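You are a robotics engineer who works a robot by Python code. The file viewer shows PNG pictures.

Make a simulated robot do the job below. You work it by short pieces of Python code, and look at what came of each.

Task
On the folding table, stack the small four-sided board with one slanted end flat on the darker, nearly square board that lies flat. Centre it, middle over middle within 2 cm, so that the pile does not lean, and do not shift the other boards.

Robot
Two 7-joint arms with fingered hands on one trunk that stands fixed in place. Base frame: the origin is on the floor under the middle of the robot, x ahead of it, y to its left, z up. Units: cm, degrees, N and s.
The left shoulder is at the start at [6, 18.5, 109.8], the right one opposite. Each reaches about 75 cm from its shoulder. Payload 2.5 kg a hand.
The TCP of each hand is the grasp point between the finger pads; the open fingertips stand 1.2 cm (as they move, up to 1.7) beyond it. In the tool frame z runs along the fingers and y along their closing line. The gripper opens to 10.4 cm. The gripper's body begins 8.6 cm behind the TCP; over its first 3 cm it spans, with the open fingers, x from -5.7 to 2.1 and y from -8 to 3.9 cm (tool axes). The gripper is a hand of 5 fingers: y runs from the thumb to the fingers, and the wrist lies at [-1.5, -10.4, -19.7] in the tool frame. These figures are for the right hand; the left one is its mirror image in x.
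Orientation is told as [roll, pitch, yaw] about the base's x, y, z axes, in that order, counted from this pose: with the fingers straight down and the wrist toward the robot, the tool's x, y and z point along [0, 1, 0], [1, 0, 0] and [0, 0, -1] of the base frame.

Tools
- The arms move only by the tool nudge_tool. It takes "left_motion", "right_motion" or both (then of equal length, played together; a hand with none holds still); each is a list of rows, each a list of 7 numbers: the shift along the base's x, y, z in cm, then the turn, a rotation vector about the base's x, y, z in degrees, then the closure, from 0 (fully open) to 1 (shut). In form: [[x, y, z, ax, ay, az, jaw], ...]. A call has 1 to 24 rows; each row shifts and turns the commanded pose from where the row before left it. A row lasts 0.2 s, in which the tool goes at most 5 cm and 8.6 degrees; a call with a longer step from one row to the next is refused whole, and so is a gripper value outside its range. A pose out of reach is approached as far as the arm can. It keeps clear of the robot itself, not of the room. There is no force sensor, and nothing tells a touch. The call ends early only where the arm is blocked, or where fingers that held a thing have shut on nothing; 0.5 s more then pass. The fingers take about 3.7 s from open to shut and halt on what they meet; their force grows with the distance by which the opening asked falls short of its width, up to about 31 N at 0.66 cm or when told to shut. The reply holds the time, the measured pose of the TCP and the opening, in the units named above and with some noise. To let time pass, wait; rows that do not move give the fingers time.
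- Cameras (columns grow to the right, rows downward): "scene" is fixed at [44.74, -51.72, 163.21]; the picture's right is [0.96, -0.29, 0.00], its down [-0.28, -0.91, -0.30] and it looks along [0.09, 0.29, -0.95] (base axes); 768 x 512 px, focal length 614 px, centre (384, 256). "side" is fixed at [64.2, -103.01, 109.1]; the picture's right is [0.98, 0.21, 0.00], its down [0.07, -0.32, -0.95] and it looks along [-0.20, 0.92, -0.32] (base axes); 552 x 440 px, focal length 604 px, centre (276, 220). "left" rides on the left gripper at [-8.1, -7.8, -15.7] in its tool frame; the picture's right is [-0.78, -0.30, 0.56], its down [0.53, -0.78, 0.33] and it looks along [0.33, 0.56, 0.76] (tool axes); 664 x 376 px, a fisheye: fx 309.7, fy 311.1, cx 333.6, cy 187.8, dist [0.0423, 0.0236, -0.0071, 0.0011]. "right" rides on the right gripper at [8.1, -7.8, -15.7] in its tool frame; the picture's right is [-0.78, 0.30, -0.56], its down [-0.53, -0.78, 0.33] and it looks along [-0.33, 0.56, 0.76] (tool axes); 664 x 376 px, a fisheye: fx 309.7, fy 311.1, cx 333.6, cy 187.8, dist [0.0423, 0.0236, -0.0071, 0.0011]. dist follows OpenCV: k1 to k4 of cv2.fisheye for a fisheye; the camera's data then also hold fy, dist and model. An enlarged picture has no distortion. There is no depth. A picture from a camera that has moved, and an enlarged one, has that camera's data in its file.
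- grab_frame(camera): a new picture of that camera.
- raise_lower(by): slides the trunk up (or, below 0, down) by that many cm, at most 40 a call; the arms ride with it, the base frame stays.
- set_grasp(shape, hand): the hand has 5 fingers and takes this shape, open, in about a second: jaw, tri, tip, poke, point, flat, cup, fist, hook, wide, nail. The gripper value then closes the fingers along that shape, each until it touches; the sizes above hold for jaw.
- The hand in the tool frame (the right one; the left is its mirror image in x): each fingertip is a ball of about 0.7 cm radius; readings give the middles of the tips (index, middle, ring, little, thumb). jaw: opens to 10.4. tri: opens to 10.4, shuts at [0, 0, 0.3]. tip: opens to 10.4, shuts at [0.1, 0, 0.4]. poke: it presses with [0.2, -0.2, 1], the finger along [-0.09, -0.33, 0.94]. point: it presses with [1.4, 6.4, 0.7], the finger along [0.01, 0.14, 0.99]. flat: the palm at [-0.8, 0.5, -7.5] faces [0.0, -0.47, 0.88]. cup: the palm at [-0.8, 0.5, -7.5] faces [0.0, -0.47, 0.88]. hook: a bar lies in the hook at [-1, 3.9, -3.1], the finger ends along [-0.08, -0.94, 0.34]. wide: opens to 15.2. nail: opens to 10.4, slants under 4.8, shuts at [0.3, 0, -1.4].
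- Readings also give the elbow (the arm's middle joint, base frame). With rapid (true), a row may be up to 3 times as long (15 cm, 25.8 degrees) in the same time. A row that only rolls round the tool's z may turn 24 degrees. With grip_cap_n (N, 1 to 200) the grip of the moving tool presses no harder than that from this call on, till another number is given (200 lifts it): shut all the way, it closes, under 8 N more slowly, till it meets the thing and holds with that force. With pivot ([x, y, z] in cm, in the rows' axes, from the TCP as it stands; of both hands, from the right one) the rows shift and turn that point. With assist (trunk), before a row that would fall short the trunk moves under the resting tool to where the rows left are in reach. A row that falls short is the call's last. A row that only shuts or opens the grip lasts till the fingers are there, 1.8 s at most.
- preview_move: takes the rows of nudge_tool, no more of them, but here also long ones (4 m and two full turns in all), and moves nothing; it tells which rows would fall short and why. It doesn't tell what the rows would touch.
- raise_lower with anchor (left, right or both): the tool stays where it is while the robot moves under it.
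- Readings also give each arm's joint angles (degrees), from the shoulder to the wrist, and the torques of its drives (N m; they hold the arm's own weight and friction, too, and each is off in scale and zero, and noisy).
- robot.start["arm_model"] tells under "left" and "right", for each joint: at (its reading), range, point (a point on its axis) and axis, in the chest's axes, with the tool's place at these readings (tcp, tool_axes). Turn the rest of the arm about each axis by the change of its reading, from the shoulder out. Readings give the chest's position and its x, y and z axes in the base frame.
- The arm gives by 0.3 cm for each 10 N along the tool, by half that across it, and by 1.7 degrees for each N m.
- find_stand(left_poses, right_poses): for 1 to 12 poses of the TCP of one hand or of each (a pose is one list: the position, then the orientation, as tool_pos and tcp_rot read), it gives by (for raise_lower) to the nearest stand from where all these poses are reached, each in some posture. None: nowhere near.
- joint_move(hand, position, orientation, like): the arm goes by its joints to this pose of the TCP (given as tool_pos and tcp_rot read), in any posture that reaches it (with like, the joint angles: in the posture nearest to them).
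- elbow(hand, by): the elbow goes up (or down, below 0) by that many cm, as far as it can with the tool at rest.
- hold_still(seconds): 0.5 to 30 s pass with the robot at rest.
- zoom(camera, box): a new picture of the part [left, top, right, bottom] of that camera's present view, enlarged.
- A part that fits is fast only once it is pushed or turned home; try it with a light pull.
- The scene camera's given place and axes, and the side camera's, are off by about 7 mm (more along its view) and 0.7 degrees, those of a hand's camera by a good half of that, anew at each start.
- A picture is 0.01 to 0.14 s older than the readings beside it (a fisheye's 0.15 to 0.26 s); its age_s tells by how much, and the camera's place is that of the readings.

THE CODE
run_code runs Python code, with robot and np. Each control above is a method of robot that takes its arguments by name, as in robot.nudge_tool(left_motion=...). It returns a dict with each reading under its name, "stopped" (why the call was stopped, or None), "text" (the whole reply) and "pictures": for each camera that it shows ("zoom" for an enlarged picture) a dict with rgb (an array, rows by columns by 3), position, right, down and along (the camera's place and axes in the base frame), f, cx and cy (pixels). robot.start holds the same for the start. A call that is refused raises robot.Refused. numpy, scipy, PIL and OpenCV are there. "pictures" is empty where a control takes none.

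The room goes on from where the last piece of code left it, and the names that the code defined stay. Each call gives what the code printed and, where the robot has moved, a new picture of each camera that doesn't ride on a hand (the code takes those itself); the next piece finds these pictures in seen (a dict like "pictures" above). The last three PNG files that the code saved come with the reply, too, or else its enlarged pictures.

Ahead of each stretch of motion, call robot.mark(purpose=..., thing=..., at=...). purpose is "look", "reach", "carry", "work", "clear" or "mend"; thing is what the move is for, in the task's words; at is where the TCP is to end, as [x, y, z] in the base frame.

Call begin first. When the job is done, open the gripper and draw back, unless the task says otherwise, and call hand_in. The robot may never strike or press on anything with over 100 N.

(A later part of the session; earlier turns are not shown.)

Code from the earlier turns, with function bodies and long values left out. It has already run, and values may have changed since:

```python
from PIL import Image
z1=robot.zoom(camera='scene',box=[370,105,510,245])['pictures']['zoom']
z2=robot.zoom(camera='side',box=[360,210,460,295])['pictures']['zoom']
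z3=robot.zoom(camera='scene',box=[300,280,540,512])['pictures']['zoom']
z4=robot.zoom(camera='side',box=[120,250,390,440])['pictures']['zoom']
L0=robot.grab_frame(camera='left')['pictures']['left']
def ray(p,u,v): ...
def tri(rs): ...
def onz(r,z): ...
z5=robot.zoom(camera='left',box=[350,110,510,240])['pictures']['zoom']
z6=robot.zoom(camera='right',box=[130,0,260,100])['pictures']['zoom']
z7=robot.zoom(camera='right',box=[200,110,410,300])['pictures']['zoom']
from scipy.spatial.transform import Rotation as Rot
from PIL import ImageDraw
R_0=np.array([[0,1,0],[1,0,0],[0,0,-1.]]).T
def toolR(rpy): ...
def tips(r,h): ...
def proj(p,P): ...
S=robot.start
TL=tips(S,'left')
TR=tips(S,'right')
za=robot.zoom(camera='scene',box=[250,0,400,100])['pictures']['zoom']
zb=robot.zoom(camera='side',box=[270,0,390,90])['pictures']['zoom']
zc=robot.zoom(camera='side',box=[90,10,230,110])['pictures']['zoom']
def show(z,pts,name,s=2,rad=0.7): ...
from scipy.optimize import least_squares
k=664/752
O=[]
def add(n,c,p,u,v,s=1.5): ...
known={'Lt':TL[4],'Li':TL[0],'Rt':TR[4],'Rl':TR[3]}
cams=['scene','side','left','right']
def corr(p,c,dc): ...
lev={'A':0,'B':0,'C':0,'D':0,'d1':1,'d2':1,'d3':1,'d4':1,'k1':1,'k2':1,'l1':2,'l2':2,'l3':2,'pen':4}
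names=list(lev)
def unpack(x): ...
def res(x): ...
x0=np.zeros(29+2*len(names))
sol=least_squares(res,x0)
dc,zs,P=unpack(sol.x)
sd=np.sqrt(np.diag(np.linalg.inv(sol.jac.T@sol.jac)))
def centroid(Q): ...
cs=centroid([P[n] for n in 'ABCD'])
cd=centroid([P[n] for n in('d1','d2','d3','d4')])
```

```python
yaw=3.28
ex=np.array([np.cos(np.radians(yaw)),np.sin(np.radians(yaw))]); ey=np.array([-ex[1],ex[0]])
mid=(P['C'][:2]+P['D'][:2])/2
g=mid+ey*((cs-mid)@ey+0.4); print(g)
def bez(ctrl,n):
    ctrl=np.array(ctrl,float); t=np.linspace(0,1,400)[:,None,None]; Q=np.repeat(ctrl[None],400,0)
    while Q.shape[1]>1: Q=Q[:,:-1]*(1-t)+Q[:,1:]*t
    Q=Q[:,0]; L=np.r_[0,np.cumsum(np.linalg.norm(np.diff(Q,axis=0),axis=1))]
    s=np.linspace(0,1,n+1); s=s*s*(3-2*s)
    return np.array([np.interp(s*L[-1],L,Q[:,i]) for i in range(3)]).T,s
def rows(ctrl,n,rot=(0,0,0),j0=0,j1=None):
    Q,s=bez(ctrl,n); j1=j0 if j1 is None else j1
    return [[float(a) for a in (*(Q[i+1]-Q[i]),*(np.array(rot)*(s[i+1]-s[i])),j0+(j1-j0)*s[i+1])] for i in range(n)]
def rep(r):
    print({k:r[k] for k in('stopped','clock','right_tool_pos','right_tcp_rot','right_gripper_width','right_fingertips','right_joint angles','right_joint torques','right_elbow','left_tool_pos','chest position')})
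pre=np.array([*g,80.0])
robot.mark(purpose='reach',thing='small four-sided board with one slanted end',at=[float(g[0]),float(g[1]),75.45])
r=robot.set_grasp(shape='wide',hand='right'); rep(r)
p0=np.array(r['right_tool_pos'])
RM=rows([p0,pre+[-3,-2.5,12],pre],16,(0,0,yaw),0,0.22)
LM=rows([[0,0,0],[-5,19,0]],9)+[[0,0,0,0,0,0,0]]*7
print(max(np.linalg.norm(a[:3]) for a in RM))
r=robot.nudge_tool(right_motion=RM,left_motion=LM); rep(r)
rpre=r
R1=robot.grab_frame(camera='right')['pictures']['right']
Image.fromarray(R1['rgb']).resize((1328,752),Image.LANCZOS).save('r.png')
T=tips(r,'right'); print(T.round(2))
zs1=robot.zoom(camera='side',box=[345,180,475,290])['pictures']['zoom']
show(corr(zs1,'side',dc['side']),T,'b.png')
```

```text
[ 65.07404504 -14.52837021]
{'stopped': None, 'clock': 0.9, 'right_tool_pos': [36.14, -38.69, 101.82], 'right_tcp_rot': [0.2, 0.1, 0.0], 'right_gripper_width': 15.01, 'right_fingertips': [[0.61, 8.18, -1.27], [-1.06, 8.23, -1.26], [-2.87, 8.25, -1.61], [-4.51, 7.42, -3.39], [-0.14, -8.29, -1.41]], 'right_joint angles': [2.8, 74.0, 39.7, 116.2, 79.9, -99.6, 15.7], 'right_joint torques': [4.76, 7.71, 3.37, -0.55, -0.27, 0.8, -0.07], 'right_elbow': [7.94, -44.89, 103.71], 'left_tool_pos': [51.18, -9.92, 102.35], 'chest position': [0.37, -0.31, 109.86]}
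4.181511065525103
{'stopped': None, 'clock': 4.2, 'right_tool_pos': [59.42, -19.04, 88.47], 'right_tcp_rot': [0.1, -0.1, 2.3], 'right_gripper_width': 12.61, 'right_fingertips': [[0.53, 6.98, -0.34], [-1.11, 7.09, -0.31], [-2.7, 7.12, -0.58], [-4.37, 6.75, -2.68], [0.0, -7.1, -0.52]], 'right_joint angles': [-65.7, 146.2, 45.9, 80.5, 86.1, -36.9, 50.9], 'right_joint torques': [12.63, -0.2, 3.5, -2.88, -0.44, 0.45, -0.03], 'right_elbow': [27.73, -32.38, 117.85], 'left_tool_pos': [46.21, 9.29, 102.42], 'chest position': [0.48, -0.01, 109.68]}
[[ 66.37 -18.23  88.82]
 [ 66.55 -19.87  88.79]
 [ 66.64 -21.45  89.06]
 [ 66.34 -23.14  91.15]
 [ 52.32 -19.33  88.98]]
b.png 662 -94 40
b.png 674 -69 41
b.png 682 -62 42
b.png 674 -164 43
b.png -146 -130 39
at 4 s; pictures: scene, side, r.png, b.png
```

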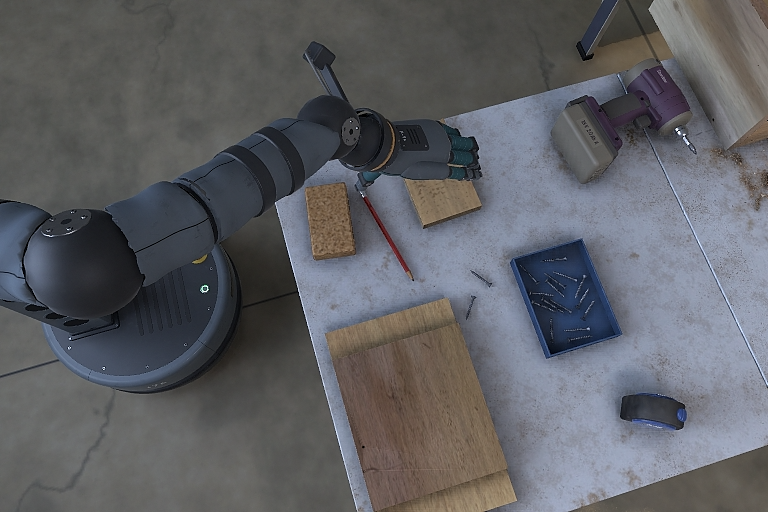

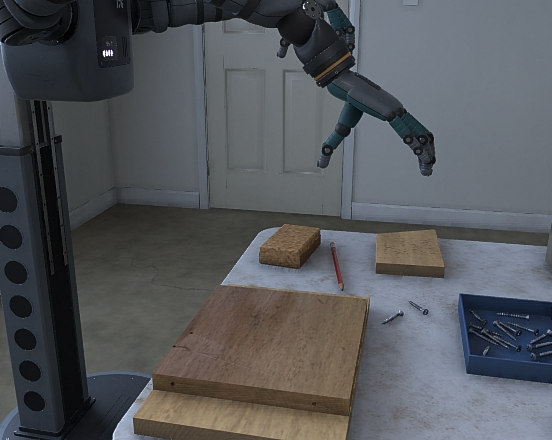

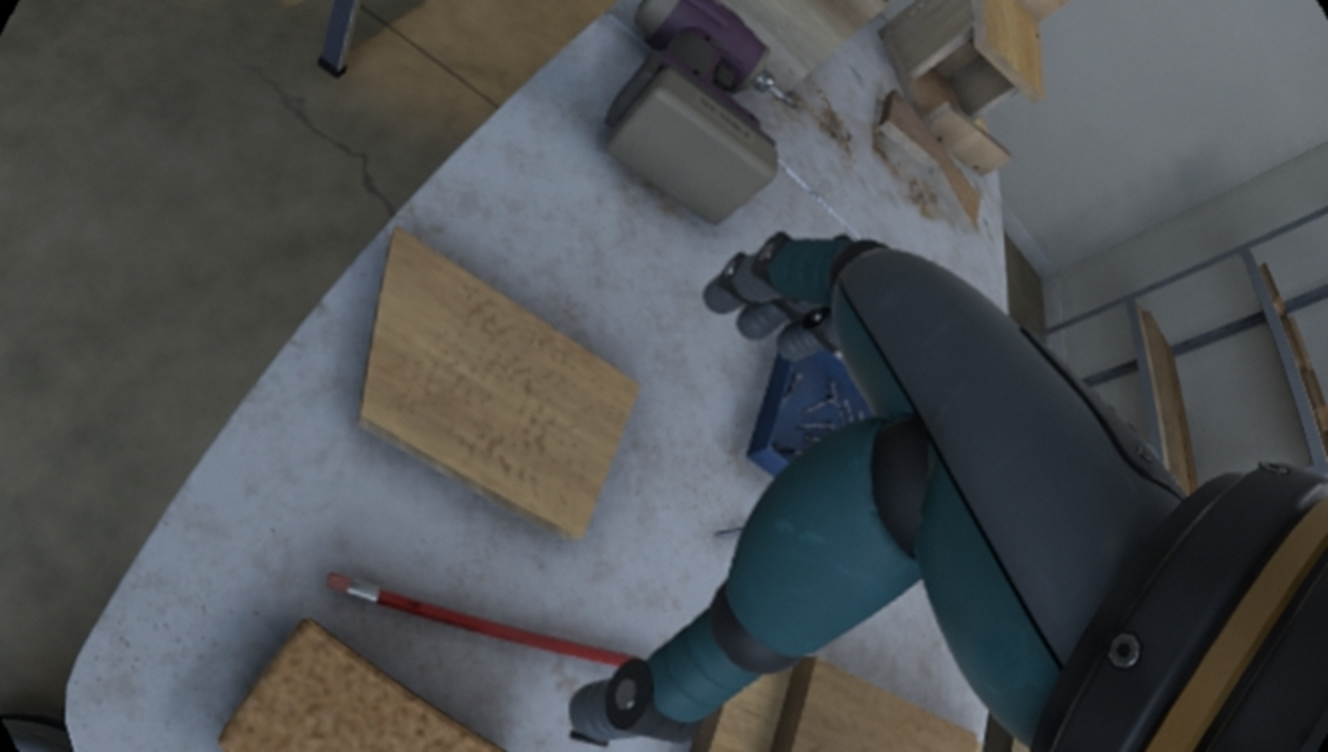

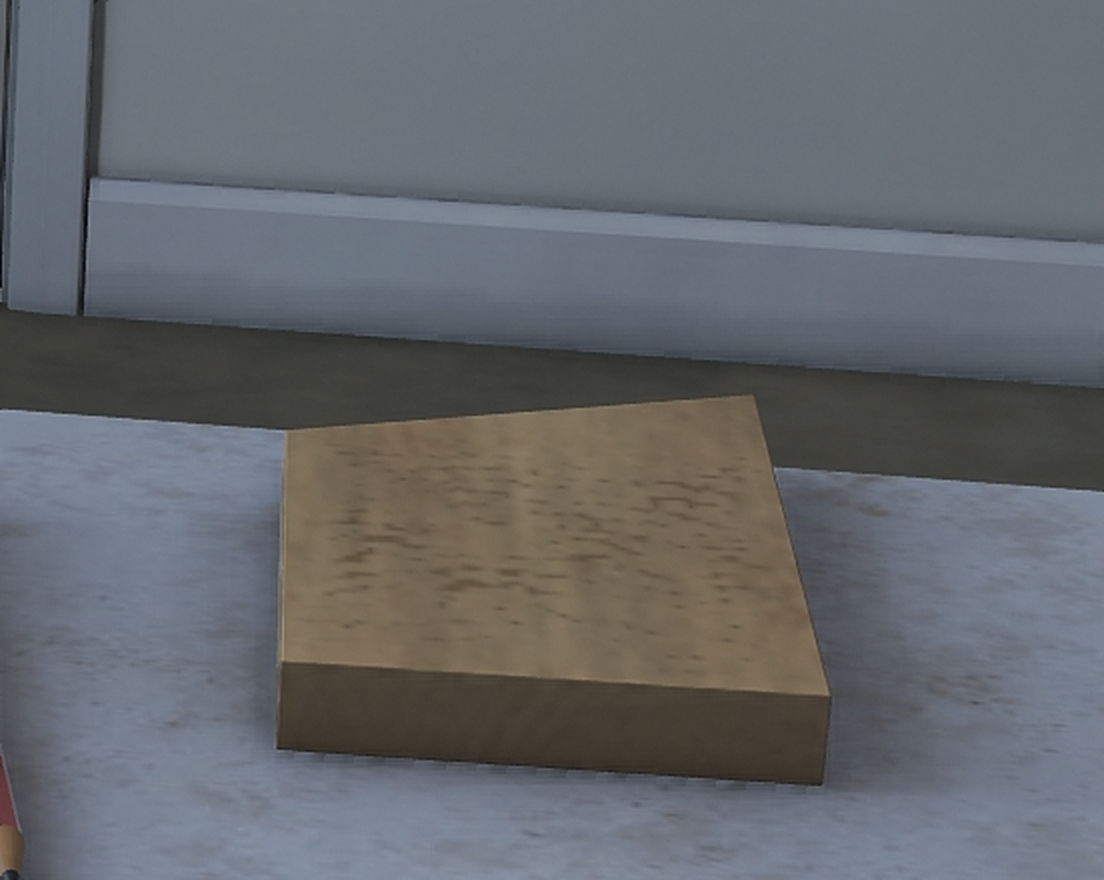

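```python
print(r['text'])
p=np.array(r['right_tool_pos'])
d=pre-p
print(robot.preview_move(right_motion=[[*map(float,d),0,0,1.0,0.22],[0,0,-4.6,0,0,0,0.22],[0,0,7,0,0,0,0.22],[-13.7,-33.7,0,0,0,-3.3,0.22],[0,0,-3.5,0,0,0,0.22],[0,0,10,0,0,0,0.22]])['text'])
for n,(u,v) in dict(A=(361,415),B=(397,227),C=(640,385),D=(583,531)).items():
    print(n,onz(ray(corr(R1,'right',dc['right']),u/2,v/2),75.76).round(2),P[n].round(2))
```

```text
clock: 4.2
left_tool_pos: [46.21, 9.29, 102.42]
left_tcp_rot: [0.1, 0.1, -0.1]
left_gripper_width: 10.35
left_shape: jaw
left_fingertips: [[-0.57, 5.78, 0.27], [1.07, 5.85, 0.4], [2.78, 5.92, 0.02], [4.26, 5.72, -1.94], [0.0, -5.92, 0.23]]
left_joint angles: [95.7, 37.6, -68.6, 112.0, 67.5, -99.7, 67.7]
left_joint torques: [12.65, 0.67, 4.36, -0.78, -0.88, 0.32, 0.0]
left_elbow: [28.11, 33.77, 112.64]
right_tool_pos: [59.42, -19.04, 88.47]
right_tcp_rot: [0.1, -0.1, 2.3]
right_gripper_width: 12.61
right_shape: wide
right_fingertips: [[0.53, 6.98, -0.34], [-1.11, 7.09, -0.31], [-2.7, 7.12, -0.58], [-4.37, 6.75, -2.68], [0.0, -7.1, -0.52]]
right_joint angles: [-65.7, 146.2, 45.9, 80.5, 86.1, -36.9, 50.9]
right_joint torques: [12.63, -0.2, 3.5, -2.88, -0.44, 0.45, -0.03]
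right_elbow: [27.73, -32.38, 117.85]
right hand out of reach, approached as far as the arm can: row 11 (row 11: joint 1, 2 at its end (1 is at the shoulder); short by 1.1 cm and 0.0 degrees)
left joints allow a turn about the tool's z of: [130.0, -120.0]
right joints allow a turn about the tool's z of: [0.0, -10.0]
trunk travel left (down, up): [-65.3, 19.7]
chest position: [0.48, -0.01, 109.68]
chest axes: [[1.0, 0.0, -0.0044], [0.0, 1.0, 0.0003], [0.0044, -0.0003, 1.0]]
right hand would fall short: row 1, 2, 3, 4, 5 (row 1: joint 1, 2 at its end (1 is at the shoulder); short by 10.9 cm and 1.0 degrees; another posture of the arm reaches the last pose; with assist the robot looks for a place from which the rows are in reach)
right fingertips at the last pose, as now bent (base frame): [[58.3, -47.6, 89.5], [58.4, -49.3, 89.4], [58.4, -50.9, 89.8], [58.1, -52.5, 91.8], [44.2, -48.2, 89.6]]
A [ 59.85 -10.23  75.76] [ 60.08 -10.11  75.76]
B [69.11 -6.   75.76] [69.31 -5.75 75.76]
C [ 70.11 -21.86  75.76] [ 70.23 -21.74  75.76]
D [ 60.93 -22.3   75.76] [ 60.78 -22.28  75.76]
at 4 s; pictures: scene, side
```

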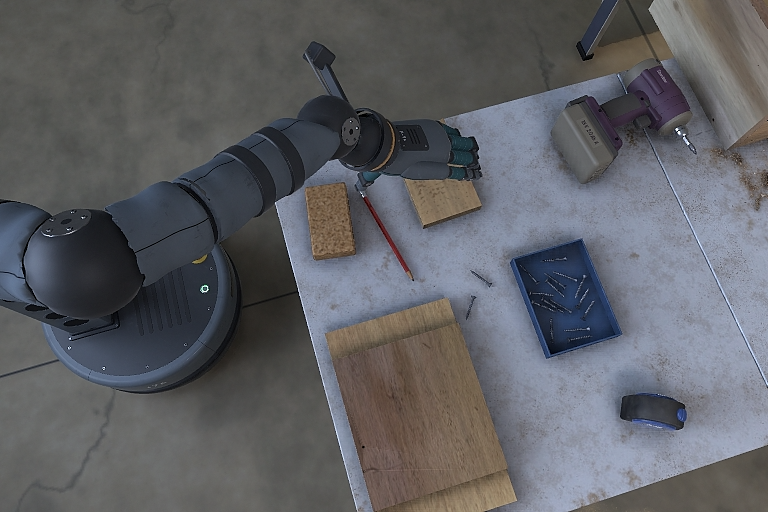

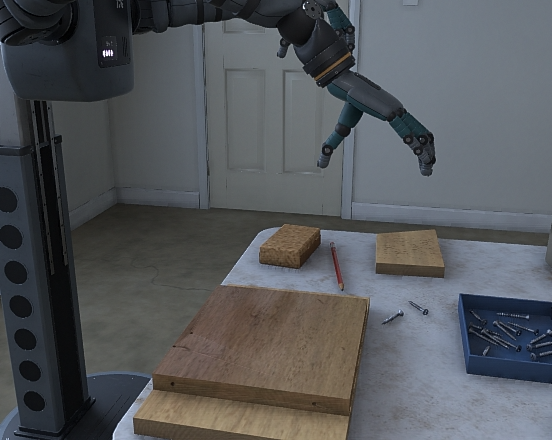

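```python
M=S['arm_model']['right']; lo,hi=np.array(M['range']).T
def fk(q,rd=r):
    R=np.eye(3); t=np.zeros(3); pts=[]
    for a,pt,q0,qi in zip(M['axis'],M['point'],M['at'],q):
        a=np.array(a); pt=np.array(pt); pts.append(R@pt+t)
        Ri=Rot.from_rotvec(a/np.linalg.norm(a)*(qi-q0),degrees=True).as_matrix()
        t=t+R@(pt-Ri@pt); R=R@Ri
    C=np.array(rd['chest axes']).T; c=np.array(rd['chest position'])
    return C@(R@np.array(M['tcp'])+t)+c, C@R@np.array(M['tool_axes']).T, np.array(pts)@C.T+c
qc=np.array(r['right_joint angles']); print(fk(qc)[0],fk(qc)[1].round(2))
def ik(pos,rpy,q0,w=0.002):
    Rt=toolR(rpy)
    def f(q):
        p_,R_,_=fk(q); return np.r_[p_-pos,Rot.from_matrix(R_@Rt.T).as_rotvec(degrees=True)*0.5,(q-q0)*w]
    s=least_squares(f,np.clip(q0,lo+1.1,hi-1.1),bounds=(lo+1,hi-1)); return s.x,np.linalg.norm(s.fun[:6])
def pathinfo(qa,qb):
    Q=np.array([fk(qa+(qb-qa)*t)[0] for t in np.linspace(0,1,21)]); a,b=Q[0],Q[-1]
    t=np.clip((Q-a)@(b-a)/((b-a)@(b-a)),0,1); dev=np.linalg.norm(Q-a-t[:,None]*(b-a),axis=1)
    return round(dev.max(),1),round(Q[:,2].min(),1),round(np.linalg.norm(np.diff(Q,axis=0),axis=1).sum(),1)
rng=np.random.default_rng(0)
for i in range(30):
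    q,e=ik(np.array([*g,86]),[0,0,yaw],rng.uniform(lo,hi))
    if e<0.1: print(q.round(0),fk(q)[2][3].round(0),pathinfo(qc,q))
```

```text
[ 59.12305475 -18.79248672  88.73083927] [[-0.04  1.    0.  ]
 [ 1.    0.04 -0.  ]
 [-0.    0.   -1.  ]]
[ 106.   13. -146.   53.  119.  -29.   30.] [ 32. -23. 116.] (np.float64(46.0), np.float64(66.2), np.float64(130.1))
[ 106.  -17.  146.   53. -115.  -31.  -36.] [ 32. -11. 115.] (np.float64(93.4), np.float64(64.8), np.float64(276.9))
[102. -22. 131.  53. -98. -38. -39.] [ 31. -10. 114.] (np.float64(88.4), np.float64(66.9), np.float64(257.4))
[  77.   22.  -71.   53. -125.   61. -152.] [ 31. -27. 105.] (np.float64(52.1), np.float64(81.8), np.float64(125.3))
[  89.   23.  -99.   53. -105.   50. -146.] [ 32. -27. 109.] (np.float64(53.3), np.float64(81.6), np.float64(130.7))
[ 101.   19. -128.   53.  -81.   37. -145.] [ 32. -25. 113.] (np.float64(55.0), np.float64(79.7), np.float64(140.8))
[ 60.   3. -10.  53.   9. -75.   3.] [ 30. -19.  98.] (np.float64(53.7), np.float64(72.4), np.float64(139.6))
[ 69.  18. -48.  53.  39. -68.  21.] [ 31. -25. 101.] (np.float64(50.1), np.float64(73.0), np.float64(129.3))
[105. -19. 140.  53.  72.  33. 143.] [ 32. -11. 115.] (np.float64(95.8), np.float64(68.5), np.float64(287.2))
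[ 68.  17. -47.  53.  39. -68.  21.] [ 31. -25. 101.] (np.float64(50.2), np.float64(73.0), np.float64(129.5))
[ 66.  15. -40.  53.  33. -70.  18.] [ 31. -24. 100.] (np.float64(50.7), np.float64(72.9), np.float64(130.9))
[ 60.  -0.  -3.  53.   3. -75.   0.] [ 30. -18.  98.] (np.float64(54.5), np.float64(72.3), np.float64(142.1))
[102. -22. 130.  53.  82.  38. 141.] [ 31. -10. 114.] (np.float64(93.7), np.float64(69.8), np.float64(278.6))
[  63.   11.  -28.   53. -157.   73. -168.] [ 31. -22.  99.] (np.float64(52.5), np.float64(81.4), np.float64(127.1))
at 4 s; pictures: none, as the robot has not moved
```

```python
def ik2(j1,j2,z,rpy):
    Rt=toolR(rpy); goal=np.array([61,-18,z])
    def f(x):
        q=np.r_[j1,j2,x]; p_,R_,_=fk(q)
        return np.r_[(p_-goal)[:2]*0.03,p_[2]-z,Rot.from_matrix(R_@Rt.T).as_rotvec(degrees=True)]
    s=least_squares(f,[-j1,110,80,-60,30],bounds=(lo[2:]+3,hi[2:]-3)); return np.r_[j1,j2,s.x]
for j1 in(20,40,60):
  for j2 in(82,70,60):
    for z in(88,93):
        q=ik2(j1,j2,z,[0,0,yaw]); p_,_,pts=fk(q)
        tilt=max(np.degrees(np.arccos(-fk(qc+(q-qc)*t)[1][2,2])) for t in np.linspace(0.05,0.95,10))
        print(q.round(0),p_.round(1),pts[3].round(0),[float(a) for a in pathinfo(qc,q)],round(tilt))
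```

```text
[ 20.  82. -20. 123.  63. -63.  37.] [ 41.6 -29.6  88. ] [  9. -45. 106.] [15.2, 88.0, 46.8] 12
[ 20.  82.  -8. 124.  70. -72.  33.] [ 41. -30.  93.] [  9. -45. 107.] [12.7, 88.7, 42.4] 11
[ 20.  70. -14. 121.  58. -74.  32.] [ 42.9 -28.7  88. ] [ 11. -43. 101.] [16.6, 87.6, 50.9] 12
[ 20.  70.  -2. 123.  65. -84.  29.] [ 41.3 -29.7  93. ] [ 11. -44. 102.] [13.6, 88.7, 45.8] 11
[ 20.  60.  -9. 121.  53. -83.  28.] [ 43.4 -27.9  88. ] [ 13. -41.  98.] [18.2, 87.1, 54.7] 13
[ 20.  60.   4. 124.  60. -94.  25.] [ 41.  -29.3  93. ] [ 13. -42.  98.] [14.5, 88.7, 48.7] 11
[ 40.  82. -41. 121.  63. -62.  38.] [ 42.6 -29.3  88. ] [ 11. -45. 107.] [18.4, 87.9, 55.1] 14
[ 40.  82. -29. 122.  70. -71.  34.] [ 42.1 -29.6  93. ] [ 10. -45. 107.] [15.5, 88.7, 50.4] 13
[ 40.  70. -36. 116.  58. -71.  35.] [ 45.6 -27.7  88. ] [ 14. -43. 103.] [21.2, 87.2, 60.7] 13
[ 40.  70. -24. 118.  64. -81.  32.] [ 44.4 -28.5  93. ] [ 14. -43. 103.] [17.9, 88.7, 55.4] 12
[ 40.  60. -31. 111.  53. -78.  32.] [ 47.7 -26.2  88. ] [ 17. -41. 100.] [24.2, 86.1, 66.4] 13
[ 40.  60. -20. 115.  58. -88.  29.] [ 45.9 -27.4  93. ] [ 17. -41. 100.] [20.5, 88.7, 60.3] 12
[ 60.  82. -62. 120.  63. -60.  39.] [ 43.4 -29.   88. ] [ 11. -45. 108.] [21.7, 87.7, 63.3] 15
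[ 60.  82. -51. 120.  71. -69.  35.] [ 43.  -29.3  93. ] [ 11. -45. 108.] [18.8, 88.7, 58.5] 14
[ 60.  70. -58. 111.  60. -66.  38.] [ 47.6 -26.9  88. ] [ 16. -43. 105.] [25.4, 86.5, 69.8] 14
[ 60.  70. -48. 113.  65. -76.  35.] [ 46.8 -27.4  93. ] [ 16. -43. 106.] [22.5, 88.7, 65.0] 13
[ 60.  60. -55. 104.  56. -71.  37.] [ 50.9 -24.7  88. ] [ 20. -41. 103.] [29.6, 85.1, 77.0] 14
[ 60.  60. -45. 106.  60. -81.  33.] [ 49.8 -25.5  93. ] [ 20. -41. 104.] [26.6, 88.7, 71.9] 13
at 4 s; pictures: none, as the robot has not moved
```

```python
qm=ik2(30,68,93,[0,0,yaw]); pm=fk(qm)[0]; print(qm.round(0),pm.round(1),pathinfo(qc,qm))
robot.mark(purpose='mend',thing='small four-sided board with one slanted end',at=[float(a) for a in pm])
r=robot.joint_move(hand='right',position=[float(a) for a in pm],orientation=[0,0,yaw],like=[float(a) for a in qm]); rep(r)
p0=np.array(r['right_tool_pos']); pre=np.array([g[0]-0.05,g[1]-0.05,78.5])
def drot(r,rpy): return Rot.from_matrix(toolR(rpy)@toolR(r['right_tcp_rot']).T).as_rotvec(degrees=True)
RM=rows([p0,pre+[-3,-2,7],pre],13,drot(r,[0,0,yaw]),0.16,0.23)
pv=robot.preview_move(right_motion=RM+[[0,0,-3.2,0,0,0,.23],[0,0,7,0,0,0,.23],[-13.7,-33.7,0,0,0,-3.3,.23],[0,0,-3.5,0,0,0,.23]])['text']; print(pv)
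if 'every row is in reach' in pv:
    robot.mark(purpose='reach',thing='small four-sided board with one slanted end',at=[float(g[0]),float(g[1]),75.4])
    r=robot.nudge_tool(right_motion=RM); print(r['text'])
    R1=robot.grab_frame(camera='right')['pictures']['right']
    Image.fromarray(R1['rgb']).resize((1328,752),Image.LANCZOS).save('r.png')
    T=tips(r,'right'); print(T.round(2))
    zs1=robot.zoom(camera='side',box=[345,180,475,290])['pictures']['zoom']
    show(corr(zs1,'side',dc['side']),T,'b.png')
```

```text
[ 30.  68. -12. 120.  63. -84.  30.] [ 43.1 -29.   93. ] (np.float64(15.9), np.float64(88.7), np.float64(51.3))
{'stopped': None, 'clock': 7.9, 'right_tool_pos': [43.19, -28.98, 93.04], 'right_tcp_rot': [-0.1, 0.4, 3.1], 'right_gripper_width': 12.61, 'right_fingertips': [[0.53, 6.98, -0.34], [-1.11, 7.09, -0.31], [-2.7, 7.12, -0.58], [-4.37, 6.75, -2.68], [0.0, -7.1, -0.52]], 'right_joint angles': [30.9, 68.3, -12.9, 121.0, 63.1, -84.7, 30.6], 'right_joint torques': [6.82, 4.58, 3.84, -0.29, -0.42, 0.63, -0.07], 'right_elbow': [12.91, -43.17, 101.97], 'left_tool_pos': [46.16, 9.26, 102.39], 'chest position': [0.42, -0.0, 109.85]}
every row is in reach
right fingertips at the last pose, as now bent (base frame): [[58.2, -47.7, 79.2], [58.3, -49.4, 79.1], [58.3, -51.0, 79.5], [58.0, -52.6, 81.5], [44.1, -48.3, 79.2]]
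clock: 11.4
left_tool_pos: [46.12, 9.47, 102.45]
left_tcp_rot: [0.1, 0.1, -0.1]
left_gripper_width: 10.35
left_shape: jaw
left_fingertips: [[-0.57, 5.78, 0.27], [1.07, 5.85, 0.4], [2.78, 5.92, 0.02], [4.26, 5.72, -1.94], [0.0, -5.92, 0.23]]
left_joint angles: [95.7, 37.8, -68.7, 112.3, 67.5, -99.6, 67.9]
left_joint torques: [12.24, 0.38, 4.15, -0.99, -0.97, 0.37, -0.02]
left_elbow: [28.3, 33.72, 112.73]
right_tool_pos: [64.99, -14.63, 78.43]
right_tcp_rot: [0.0, -0.4, 3.5]
right_gripper_width: 11.82
right_shape: wide
right_fingertips: [[0.6, 6.63, -0.04], [-1.11, 6.58, -0.01], [-2.73, 6.74, -0.39], [-4.32, 6.38, -2.42], [0.0, -6.65, -0.15]]
right_joint angles: [59.3, 14.3, -42.4, 48.9, 31.3, -59.2, 18.6]
right_joint torques: [12.88, -0.17, 2.13, 2.8, -0.24, 0.67, -0.01]
right_elbow: [29.44, -23.88, 97.62]
right joints allow a turn about the tool's z of: [40.0, -30.0]
trunk travel left (down, up): [-65.3, 19.7]
chest position: [0.5, 0.0, 109.79]
chest axes: [[1.0, 0.0, -0.0047], [0.0, 1.0, -0.0001], [0.0047, 0.0001, 1.0]]
[[ 71.57 -13.63  78.52]
 [ 71.63 -15.34  78.49]
 [ 71.88 -16.94  78.87]
 [ 71.6  -18.55  80.89]
 [ 58.35 -15.04  78.53]]
b.png 901 401 37
b.png 909 433 38
b.png 930 444 39
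b.png 931 365 40
b.png 186 372 37
at 11 s; pictures: scene, side, r.png, b.png
```

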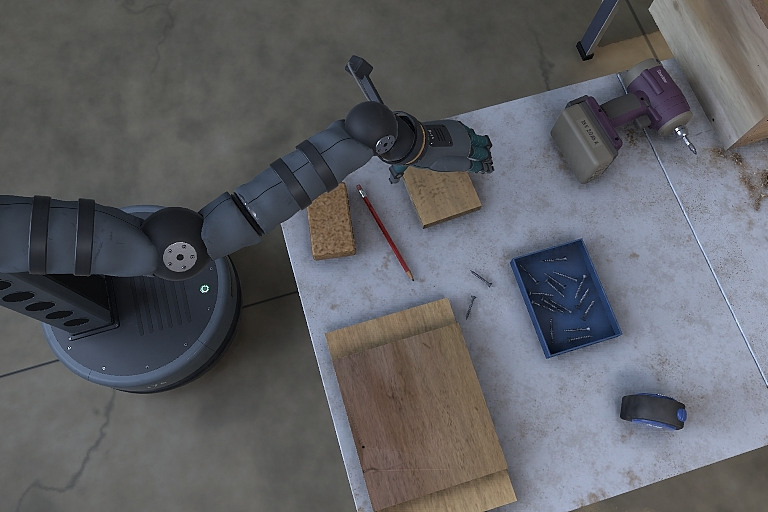

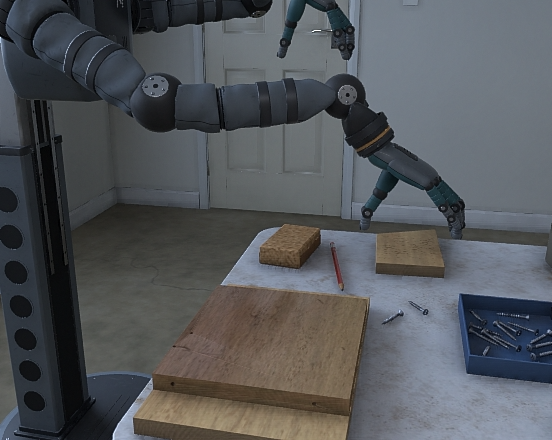

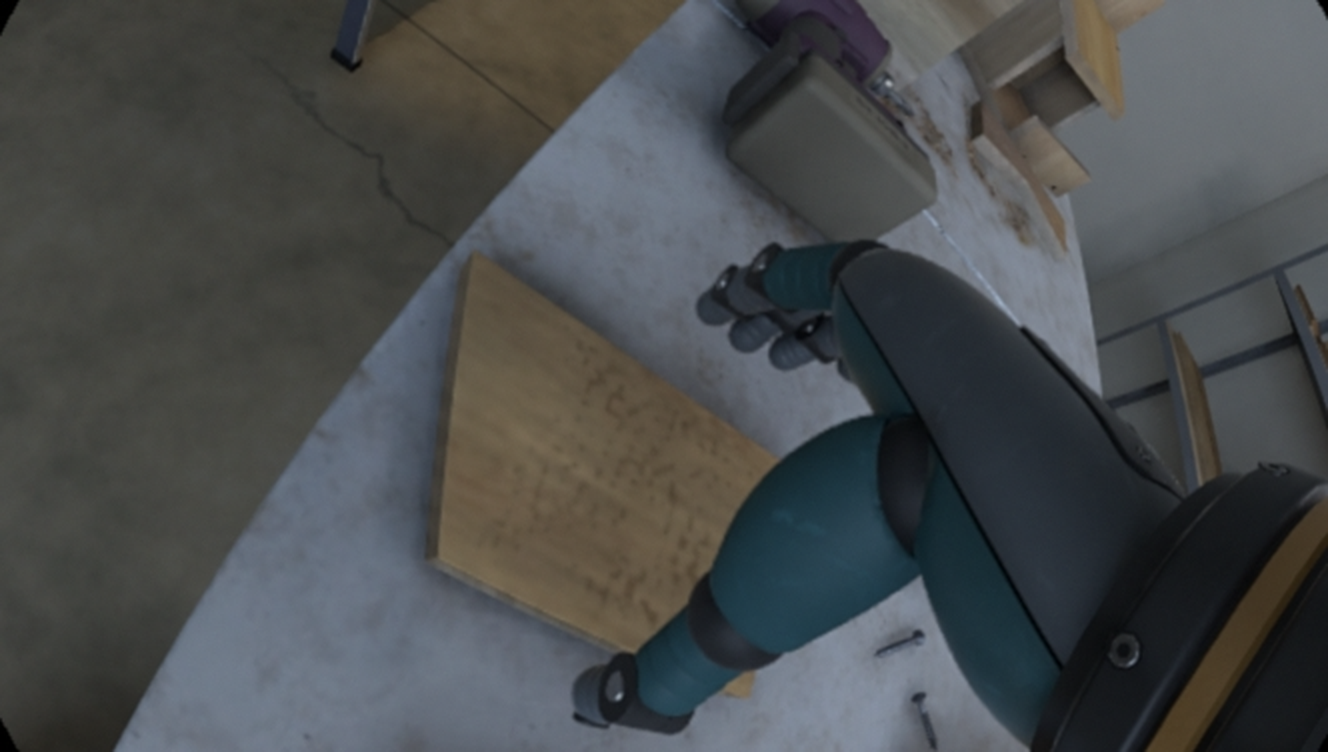

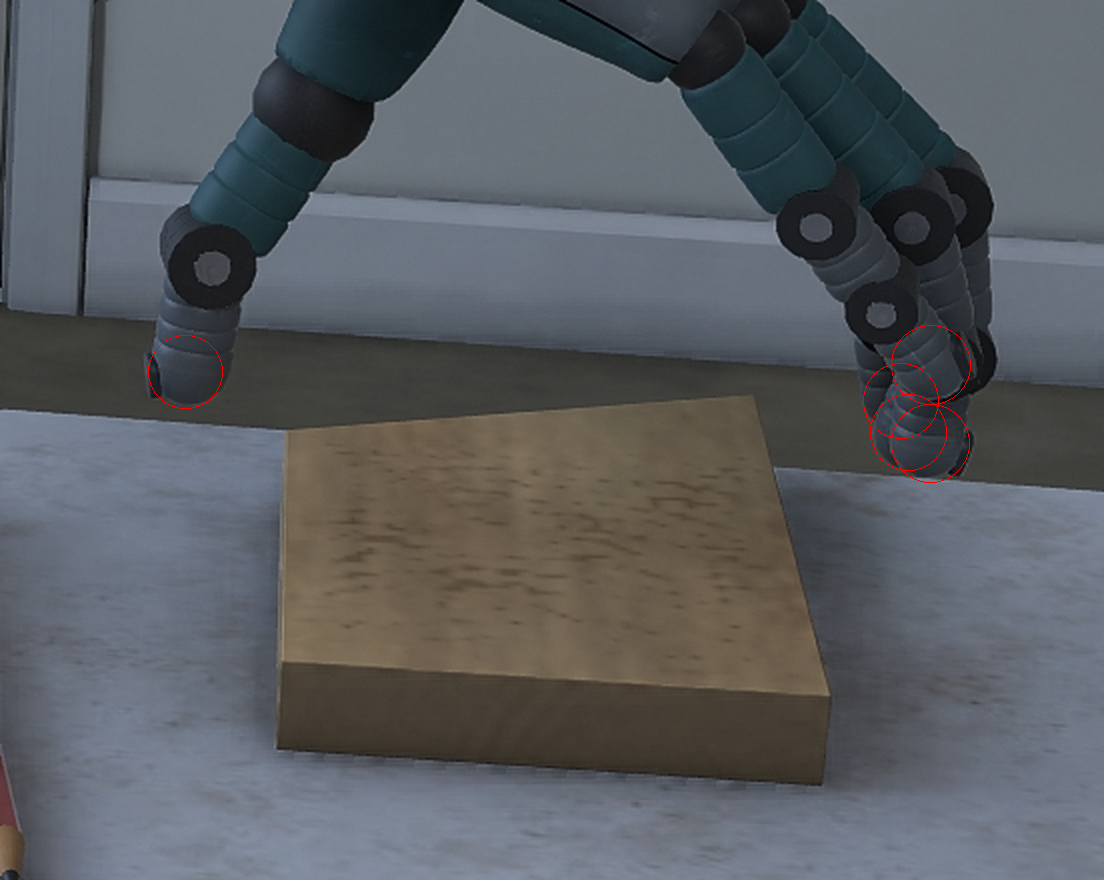

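```python
known['Rt2']=T[4];known['Rr2']=T[2]
add('Rt2','side',zs1,191/2,367/2,2);add('Rr2','side',zs1,928/2,440/2,2)
add('A','right',R1,438/2,560/2,2);add('B','right',R1,477/2,252/2,2);add('D','right',R1,748/2,697/2,2)
sol=least_squares(res,sol.x); dc,zs,P=unpack(sol.x); print(sol.cost,zs.round(2))
cs=centroid([P[n] for n in 'ABCD']); cd=centroid([P[n] for n in('d1','d2','d3','d4')])
mid=(P['C'][:2]+P['D'][:2])/2; g2=mid+ey*((cs-mid)@ey+0.4); print(g,g2,cs,cd)
assert np.linalg.norm(g2-g)<0.5 and abs(zs[3]-74.09)<0.3
G=np.array([*g2,zs[3]+1.4]); p0=np.array(r['right_tool_pos'])
robot.mark(purpose='reach',thing='small four-sided board with one slanted end',at=[float(a) for a in G])
RM=rows([p0,G],5,(0,0.3,-0.2),0.23,0.27)+[[0,0,0,0,0,0,0.29],[0,0,0,0,0,0,1]]
r=robot.nudge_tool(right_motion=RM,grip_cap_n=15); rep(r); rg=r
R2=robot.grab_frame(camera='right')['pictures']['right']
Image.fromarray(R2['rgb']).resize((1328,752),Image.LANCZOS).save('r.png')
T=tips(r,'right'); print(T.round(2))
zs2=robot.zoom(camera='side',box=[345,180,475,290])['pictures']['zoom']
show(corr(zs2,'side',dc['side']),T,'b.png')
```

```text
27.155871663886003 [75.72 77.5  75.75 74.06 74.37]
[ 65.07404504 -14.52837021] [ 65.05677038 -14.60753598] [ 65.28545172 -14.99508672] [ 51.55633094 -48.18603253]
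{'stopped': None, 'clock': 14.4, 'right_tool_pos': [64.99, -14.6, 75.57], 'right_tcp_rot': [0.0, -0.1, 3.3], 'right_gripper_width': 9.24, 'right_fingertips': [[0.63, 5.25, 0.35], [-1.15, 5.17, 0.36], [-2.78, 5.15, -0.04], [-4.35, 4.94, -1.51], [0.06, -5.36, 0.33]], 'right_joint angles': [58.2, 12.5, -42.5, 43.2, 30.9, -53.9, 17.1], 'right_joint torques': [13.25, -1.09, 1.64, 2.59, -0.28, 0.76, -0.02], 'right_elbow': [29.51, -22.93, 96.96], 'left_tool_pos': [46.13, 9.47, 102.45], 'chest position': [0.49, 0.01, 109.79]}
[[ 70.2  -13.67  75.23]
 [ 70.22 -15.45  75.22]
 [ 70.29 -17.08  75.62]
 [ 70.17 -18.66  77.09]
 [ 59.64 -14.85  75.23]]
b.png 811 556 37
b.png 815 590 37
b.png 825 603 38
b.png 828 558 39
b.png 247 533 36
at 14 s; pictures: scene, side, r.png, b.png
```

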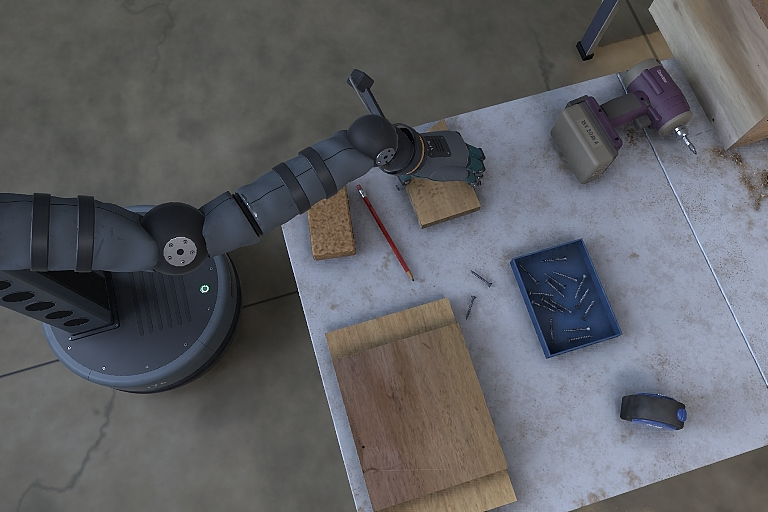

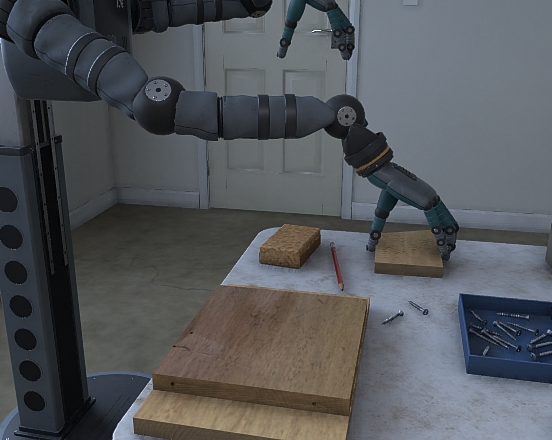

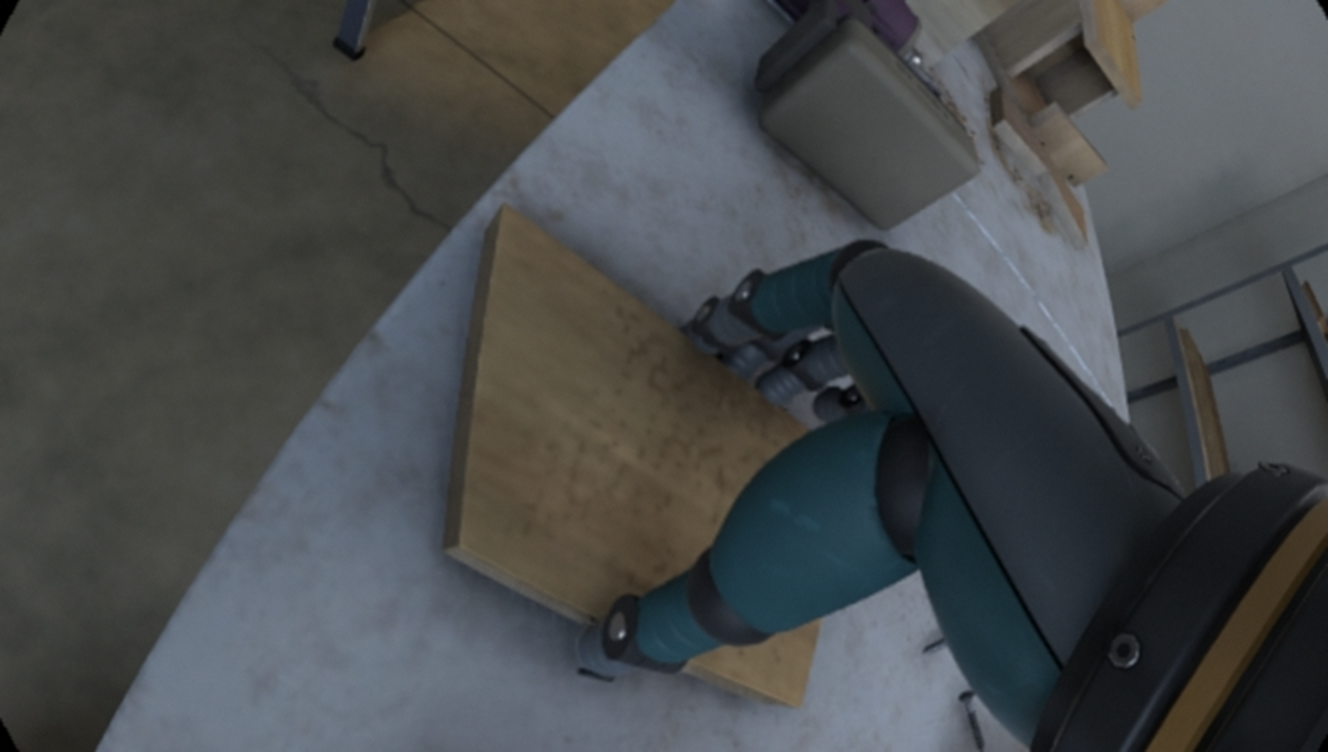

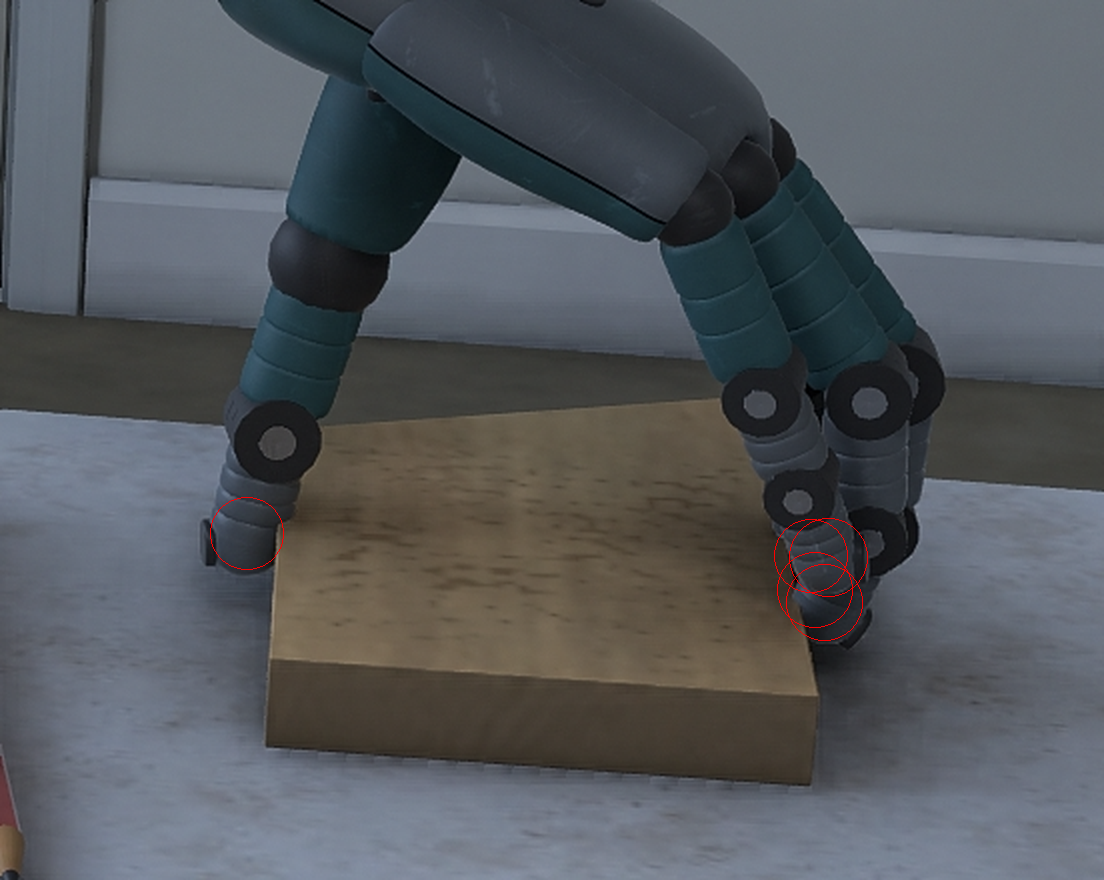

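```python
pg=np.array(rg['right_tool_pos'])
bb=mid+ey*8.0
m=0.65*cs+0.35*bb+np.array([-0.2,0])   # board's middle after the grasp
off=m-pg[:2]; print(off)
place=np.array([*(cd-off),pg[2]+zs[1]-zs[3]]); print(place)
robot.mark(purpose='carry',thing='small four-sided board with one slanted end',at=[float(a) for a in place])
RM=rows([pg,pg+[0,0,3],pg+[-0.6,-1.5,5]],6,(0,0,0),1)
r=robot.nudge_tool(right_motion=RM); rep(r)
R3=robot.grab_frame(camera='right')['pictures']['right']
Image.fromarray(R3['rgb']).resize((1328,752),Image.LANCZOS).save('r.png')
zs3=robot.zoom(camera='side',box=[345,160,475,270])['pictures']['zoom']
show(corr(zs3,'side',dc['side']),[P[n]+[-0.2,0,0]+np.array(r['right_tool_pos'])-pg for n in('A','B','C','D','Cb','Db')],'b.png',rad=0.1)
```

```text
[ 0.00502337 -0.07814944]
[ 51.55130757 -48.10788308  79.01340208]
{'stopped': None, 'clock': 16.1, 'right_tool_pos': [64.46, -16.21, 80.44], 'right_tcp_rot': [0.0, -0.3, 3.4], 'right_gripper_width': 9.31, 'right_fingertips': [[0.63, 5.25, 0.35], [-1.15, 5.17, 0.36], [-2.68, 5.17, 0.05], [-4.35, 4.94, -1.51], [-0.13, -5.42, 0.3]], 'right_joint angles': [58.7, 17.9, -40.7, 55.3, 32.2, -63.6, 18.2], 'right_joint torques': [13.75, -0.81, 2.43, 2.46, -0.23, 0.86, -0.09], 'right_elbow': [29.21, -25.4, 97.61], 'left_tool_pos': [46.13, 9.45, 102.45], 'chest position': [0.51, -0.01, 109.79]}
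b.png 256 380 5
b.png 738 348 5
b.png 816 621 6
b.png 248 589 6
b.png 807 713 6
b.png 243 680 6
at 16 s; pictures: scene, side, r.png, b.png
```

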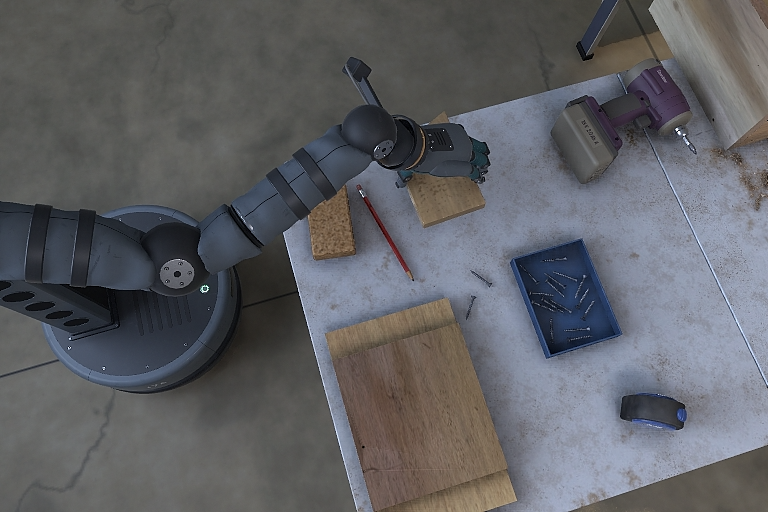

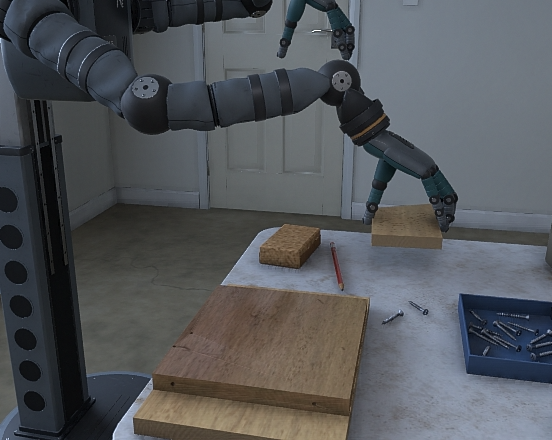

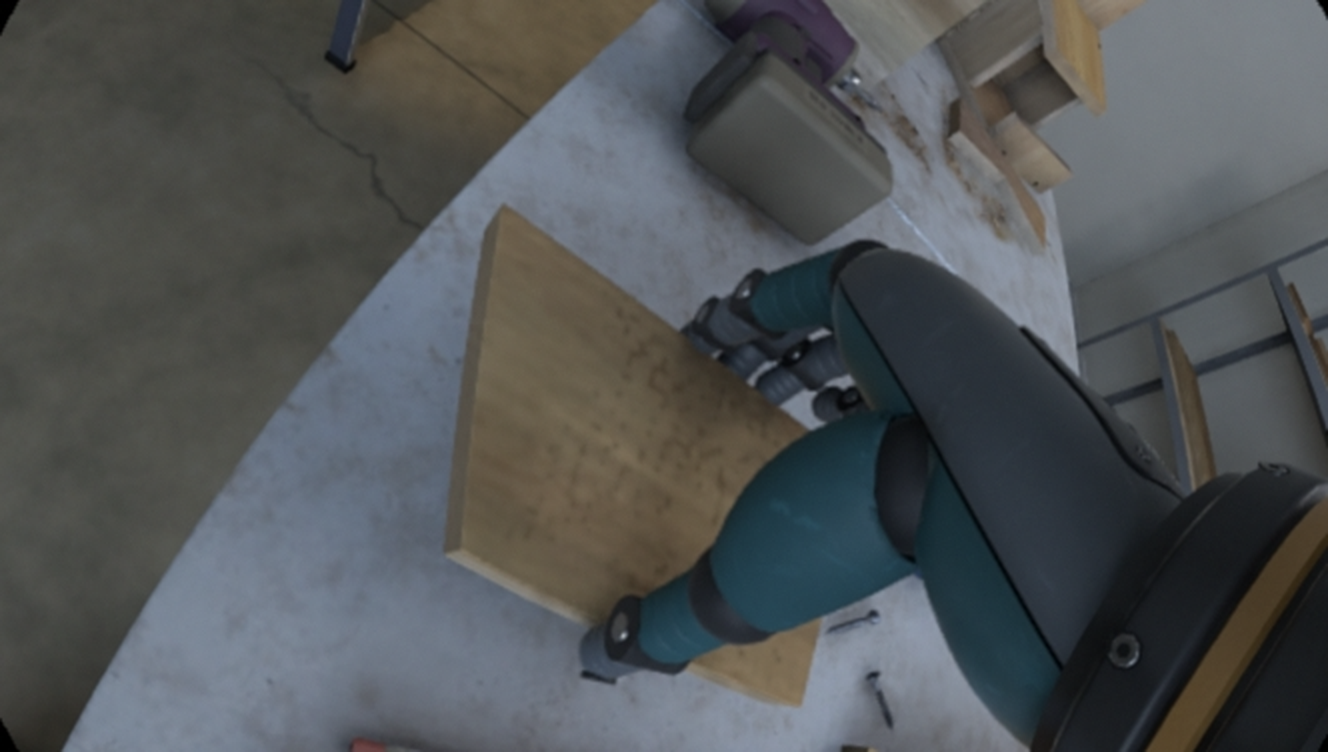

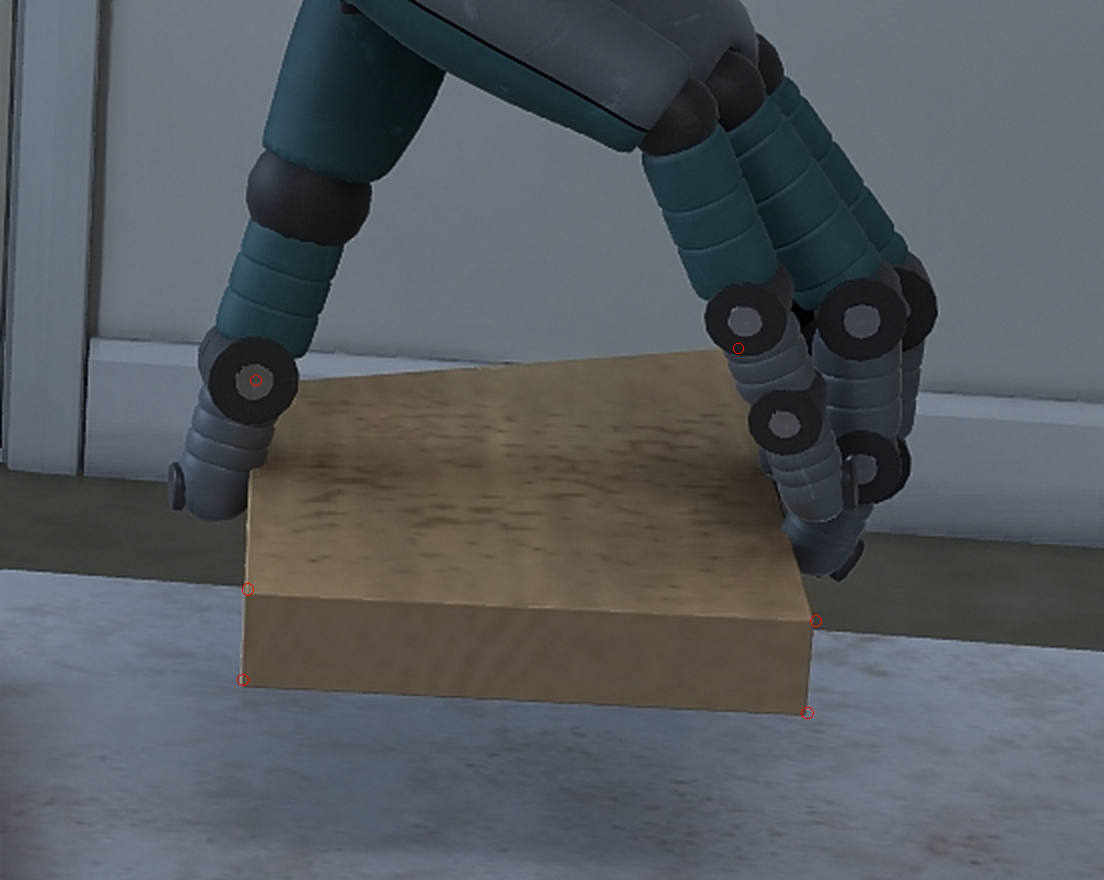

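```python
p0=np.array(r['right_tool_pos'])
a=place+[0,0,0.9]
RM=rows([p0,p0+[-2,-5,5],a+[0.5,1.5,7],a],16,(0,0.3,-3.3),1)
# blend the last 0.9 cm into the end of the arc
RM[-1][2]-=0.1
RM+=[[0,0,-0.35,0,0,0,1],[0,0,-0.27,0,0,0,1],[0,0,-0.2,0,0,0,1]]
print(max(np.linalg.norm(x[:3]) for x in RM))
pv=robot.preview_move(right_motion=RM+[[0,0,12,0,0,0,1]])['text']; print(pv)
if 'every row is in reach' in pv:
    robot.mark(purpose='carry',thing='small four-sided board with one slanted end',at=[float(x) for x in place])
    r=robot.nudge_tool(right_motion=RM); rep(r)
    R4=robot.grab_frame(camera='right')['pictures']['right']
    Image.fromarray(R4['rgb']).resize((1328,752),Image.LANCZOS).save('r.png')
    zs4=robot.zoom(camera='side',box=[195,255,345,380])['pictures']['zoom']
    Rr=toolR(r['right_tcp_rot'])@toolR(rg['right_tcp_rot']).T
    Q={n:Rr@(P[n]+[-0.2,0,0]-pg)+np.array(r['right_tool_pos']) for n in('A','B','C','D','Cb','Db')}
    print({n:v.round(2) for n,v in Q.items()})
    show(corr(zs4,'side',dc['side']),list(Q.values()),'b.png',rad=0.1)
```

```text
3.4256831589600676
every row is in reach
right fingertips at the last pose, as now bent (base frame): [[56.7, -47.4, 90.6], [56.7, -49.1, 90.6], [56.7, -50.7, 91.0], [56.4, -52.3, 92.5], [46.1, -48.1, 90.8]]
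{'stopped': None, 'clock': 21.0, 'right_tool_pos': [51.46, -47.95, 79.19], 'right_tcp_rot': [0.1, 0.1, 0.1], 'right_gripper_width': 9.36, 'right_fingertips': [[0.63, 5.25, 0.35], [-1.15, 5.17, 0.36], [-2.87, 5.22, -0.08], [-4.35, 4.94, -1.51], [-0.13, -5.42, 0.3]], 'right_joint angles': [36.7, 57.0, -19.6, 59.0, 68.2, -58.1, -19.1], 'right_joint torques': [8.29, 7.17, 3.57, 1.94, 0.3, 0.73, 0.0], 'right_elbow': [16.54, -40.88, 98.69], 'left_tool_pos': [46.12, 9.14, 102.47], 'chest position': [0.44, -0.16, 109.76]}
{'A': array([ 46.58, -43.26,  79.37]), 'B': array([ 56.03, -39.45,  79.34]), 'C': array([ 56.07, -55.43,  79.31]), 'D': array([ 46.61, -55.44,  79.35]), 'Cb': array([ 56.06, -55.42,  77.65]), 'Db': array([ 46.6 , -55.43,  77.68])}
b.png 333 256 6
b.png 952 215 6
b.png 781 724 8
b.png 85 639 7
b.png 779 836 8
b.png 89 748 7
at 21 s; pictures: scene, side, r.png, b.png
```

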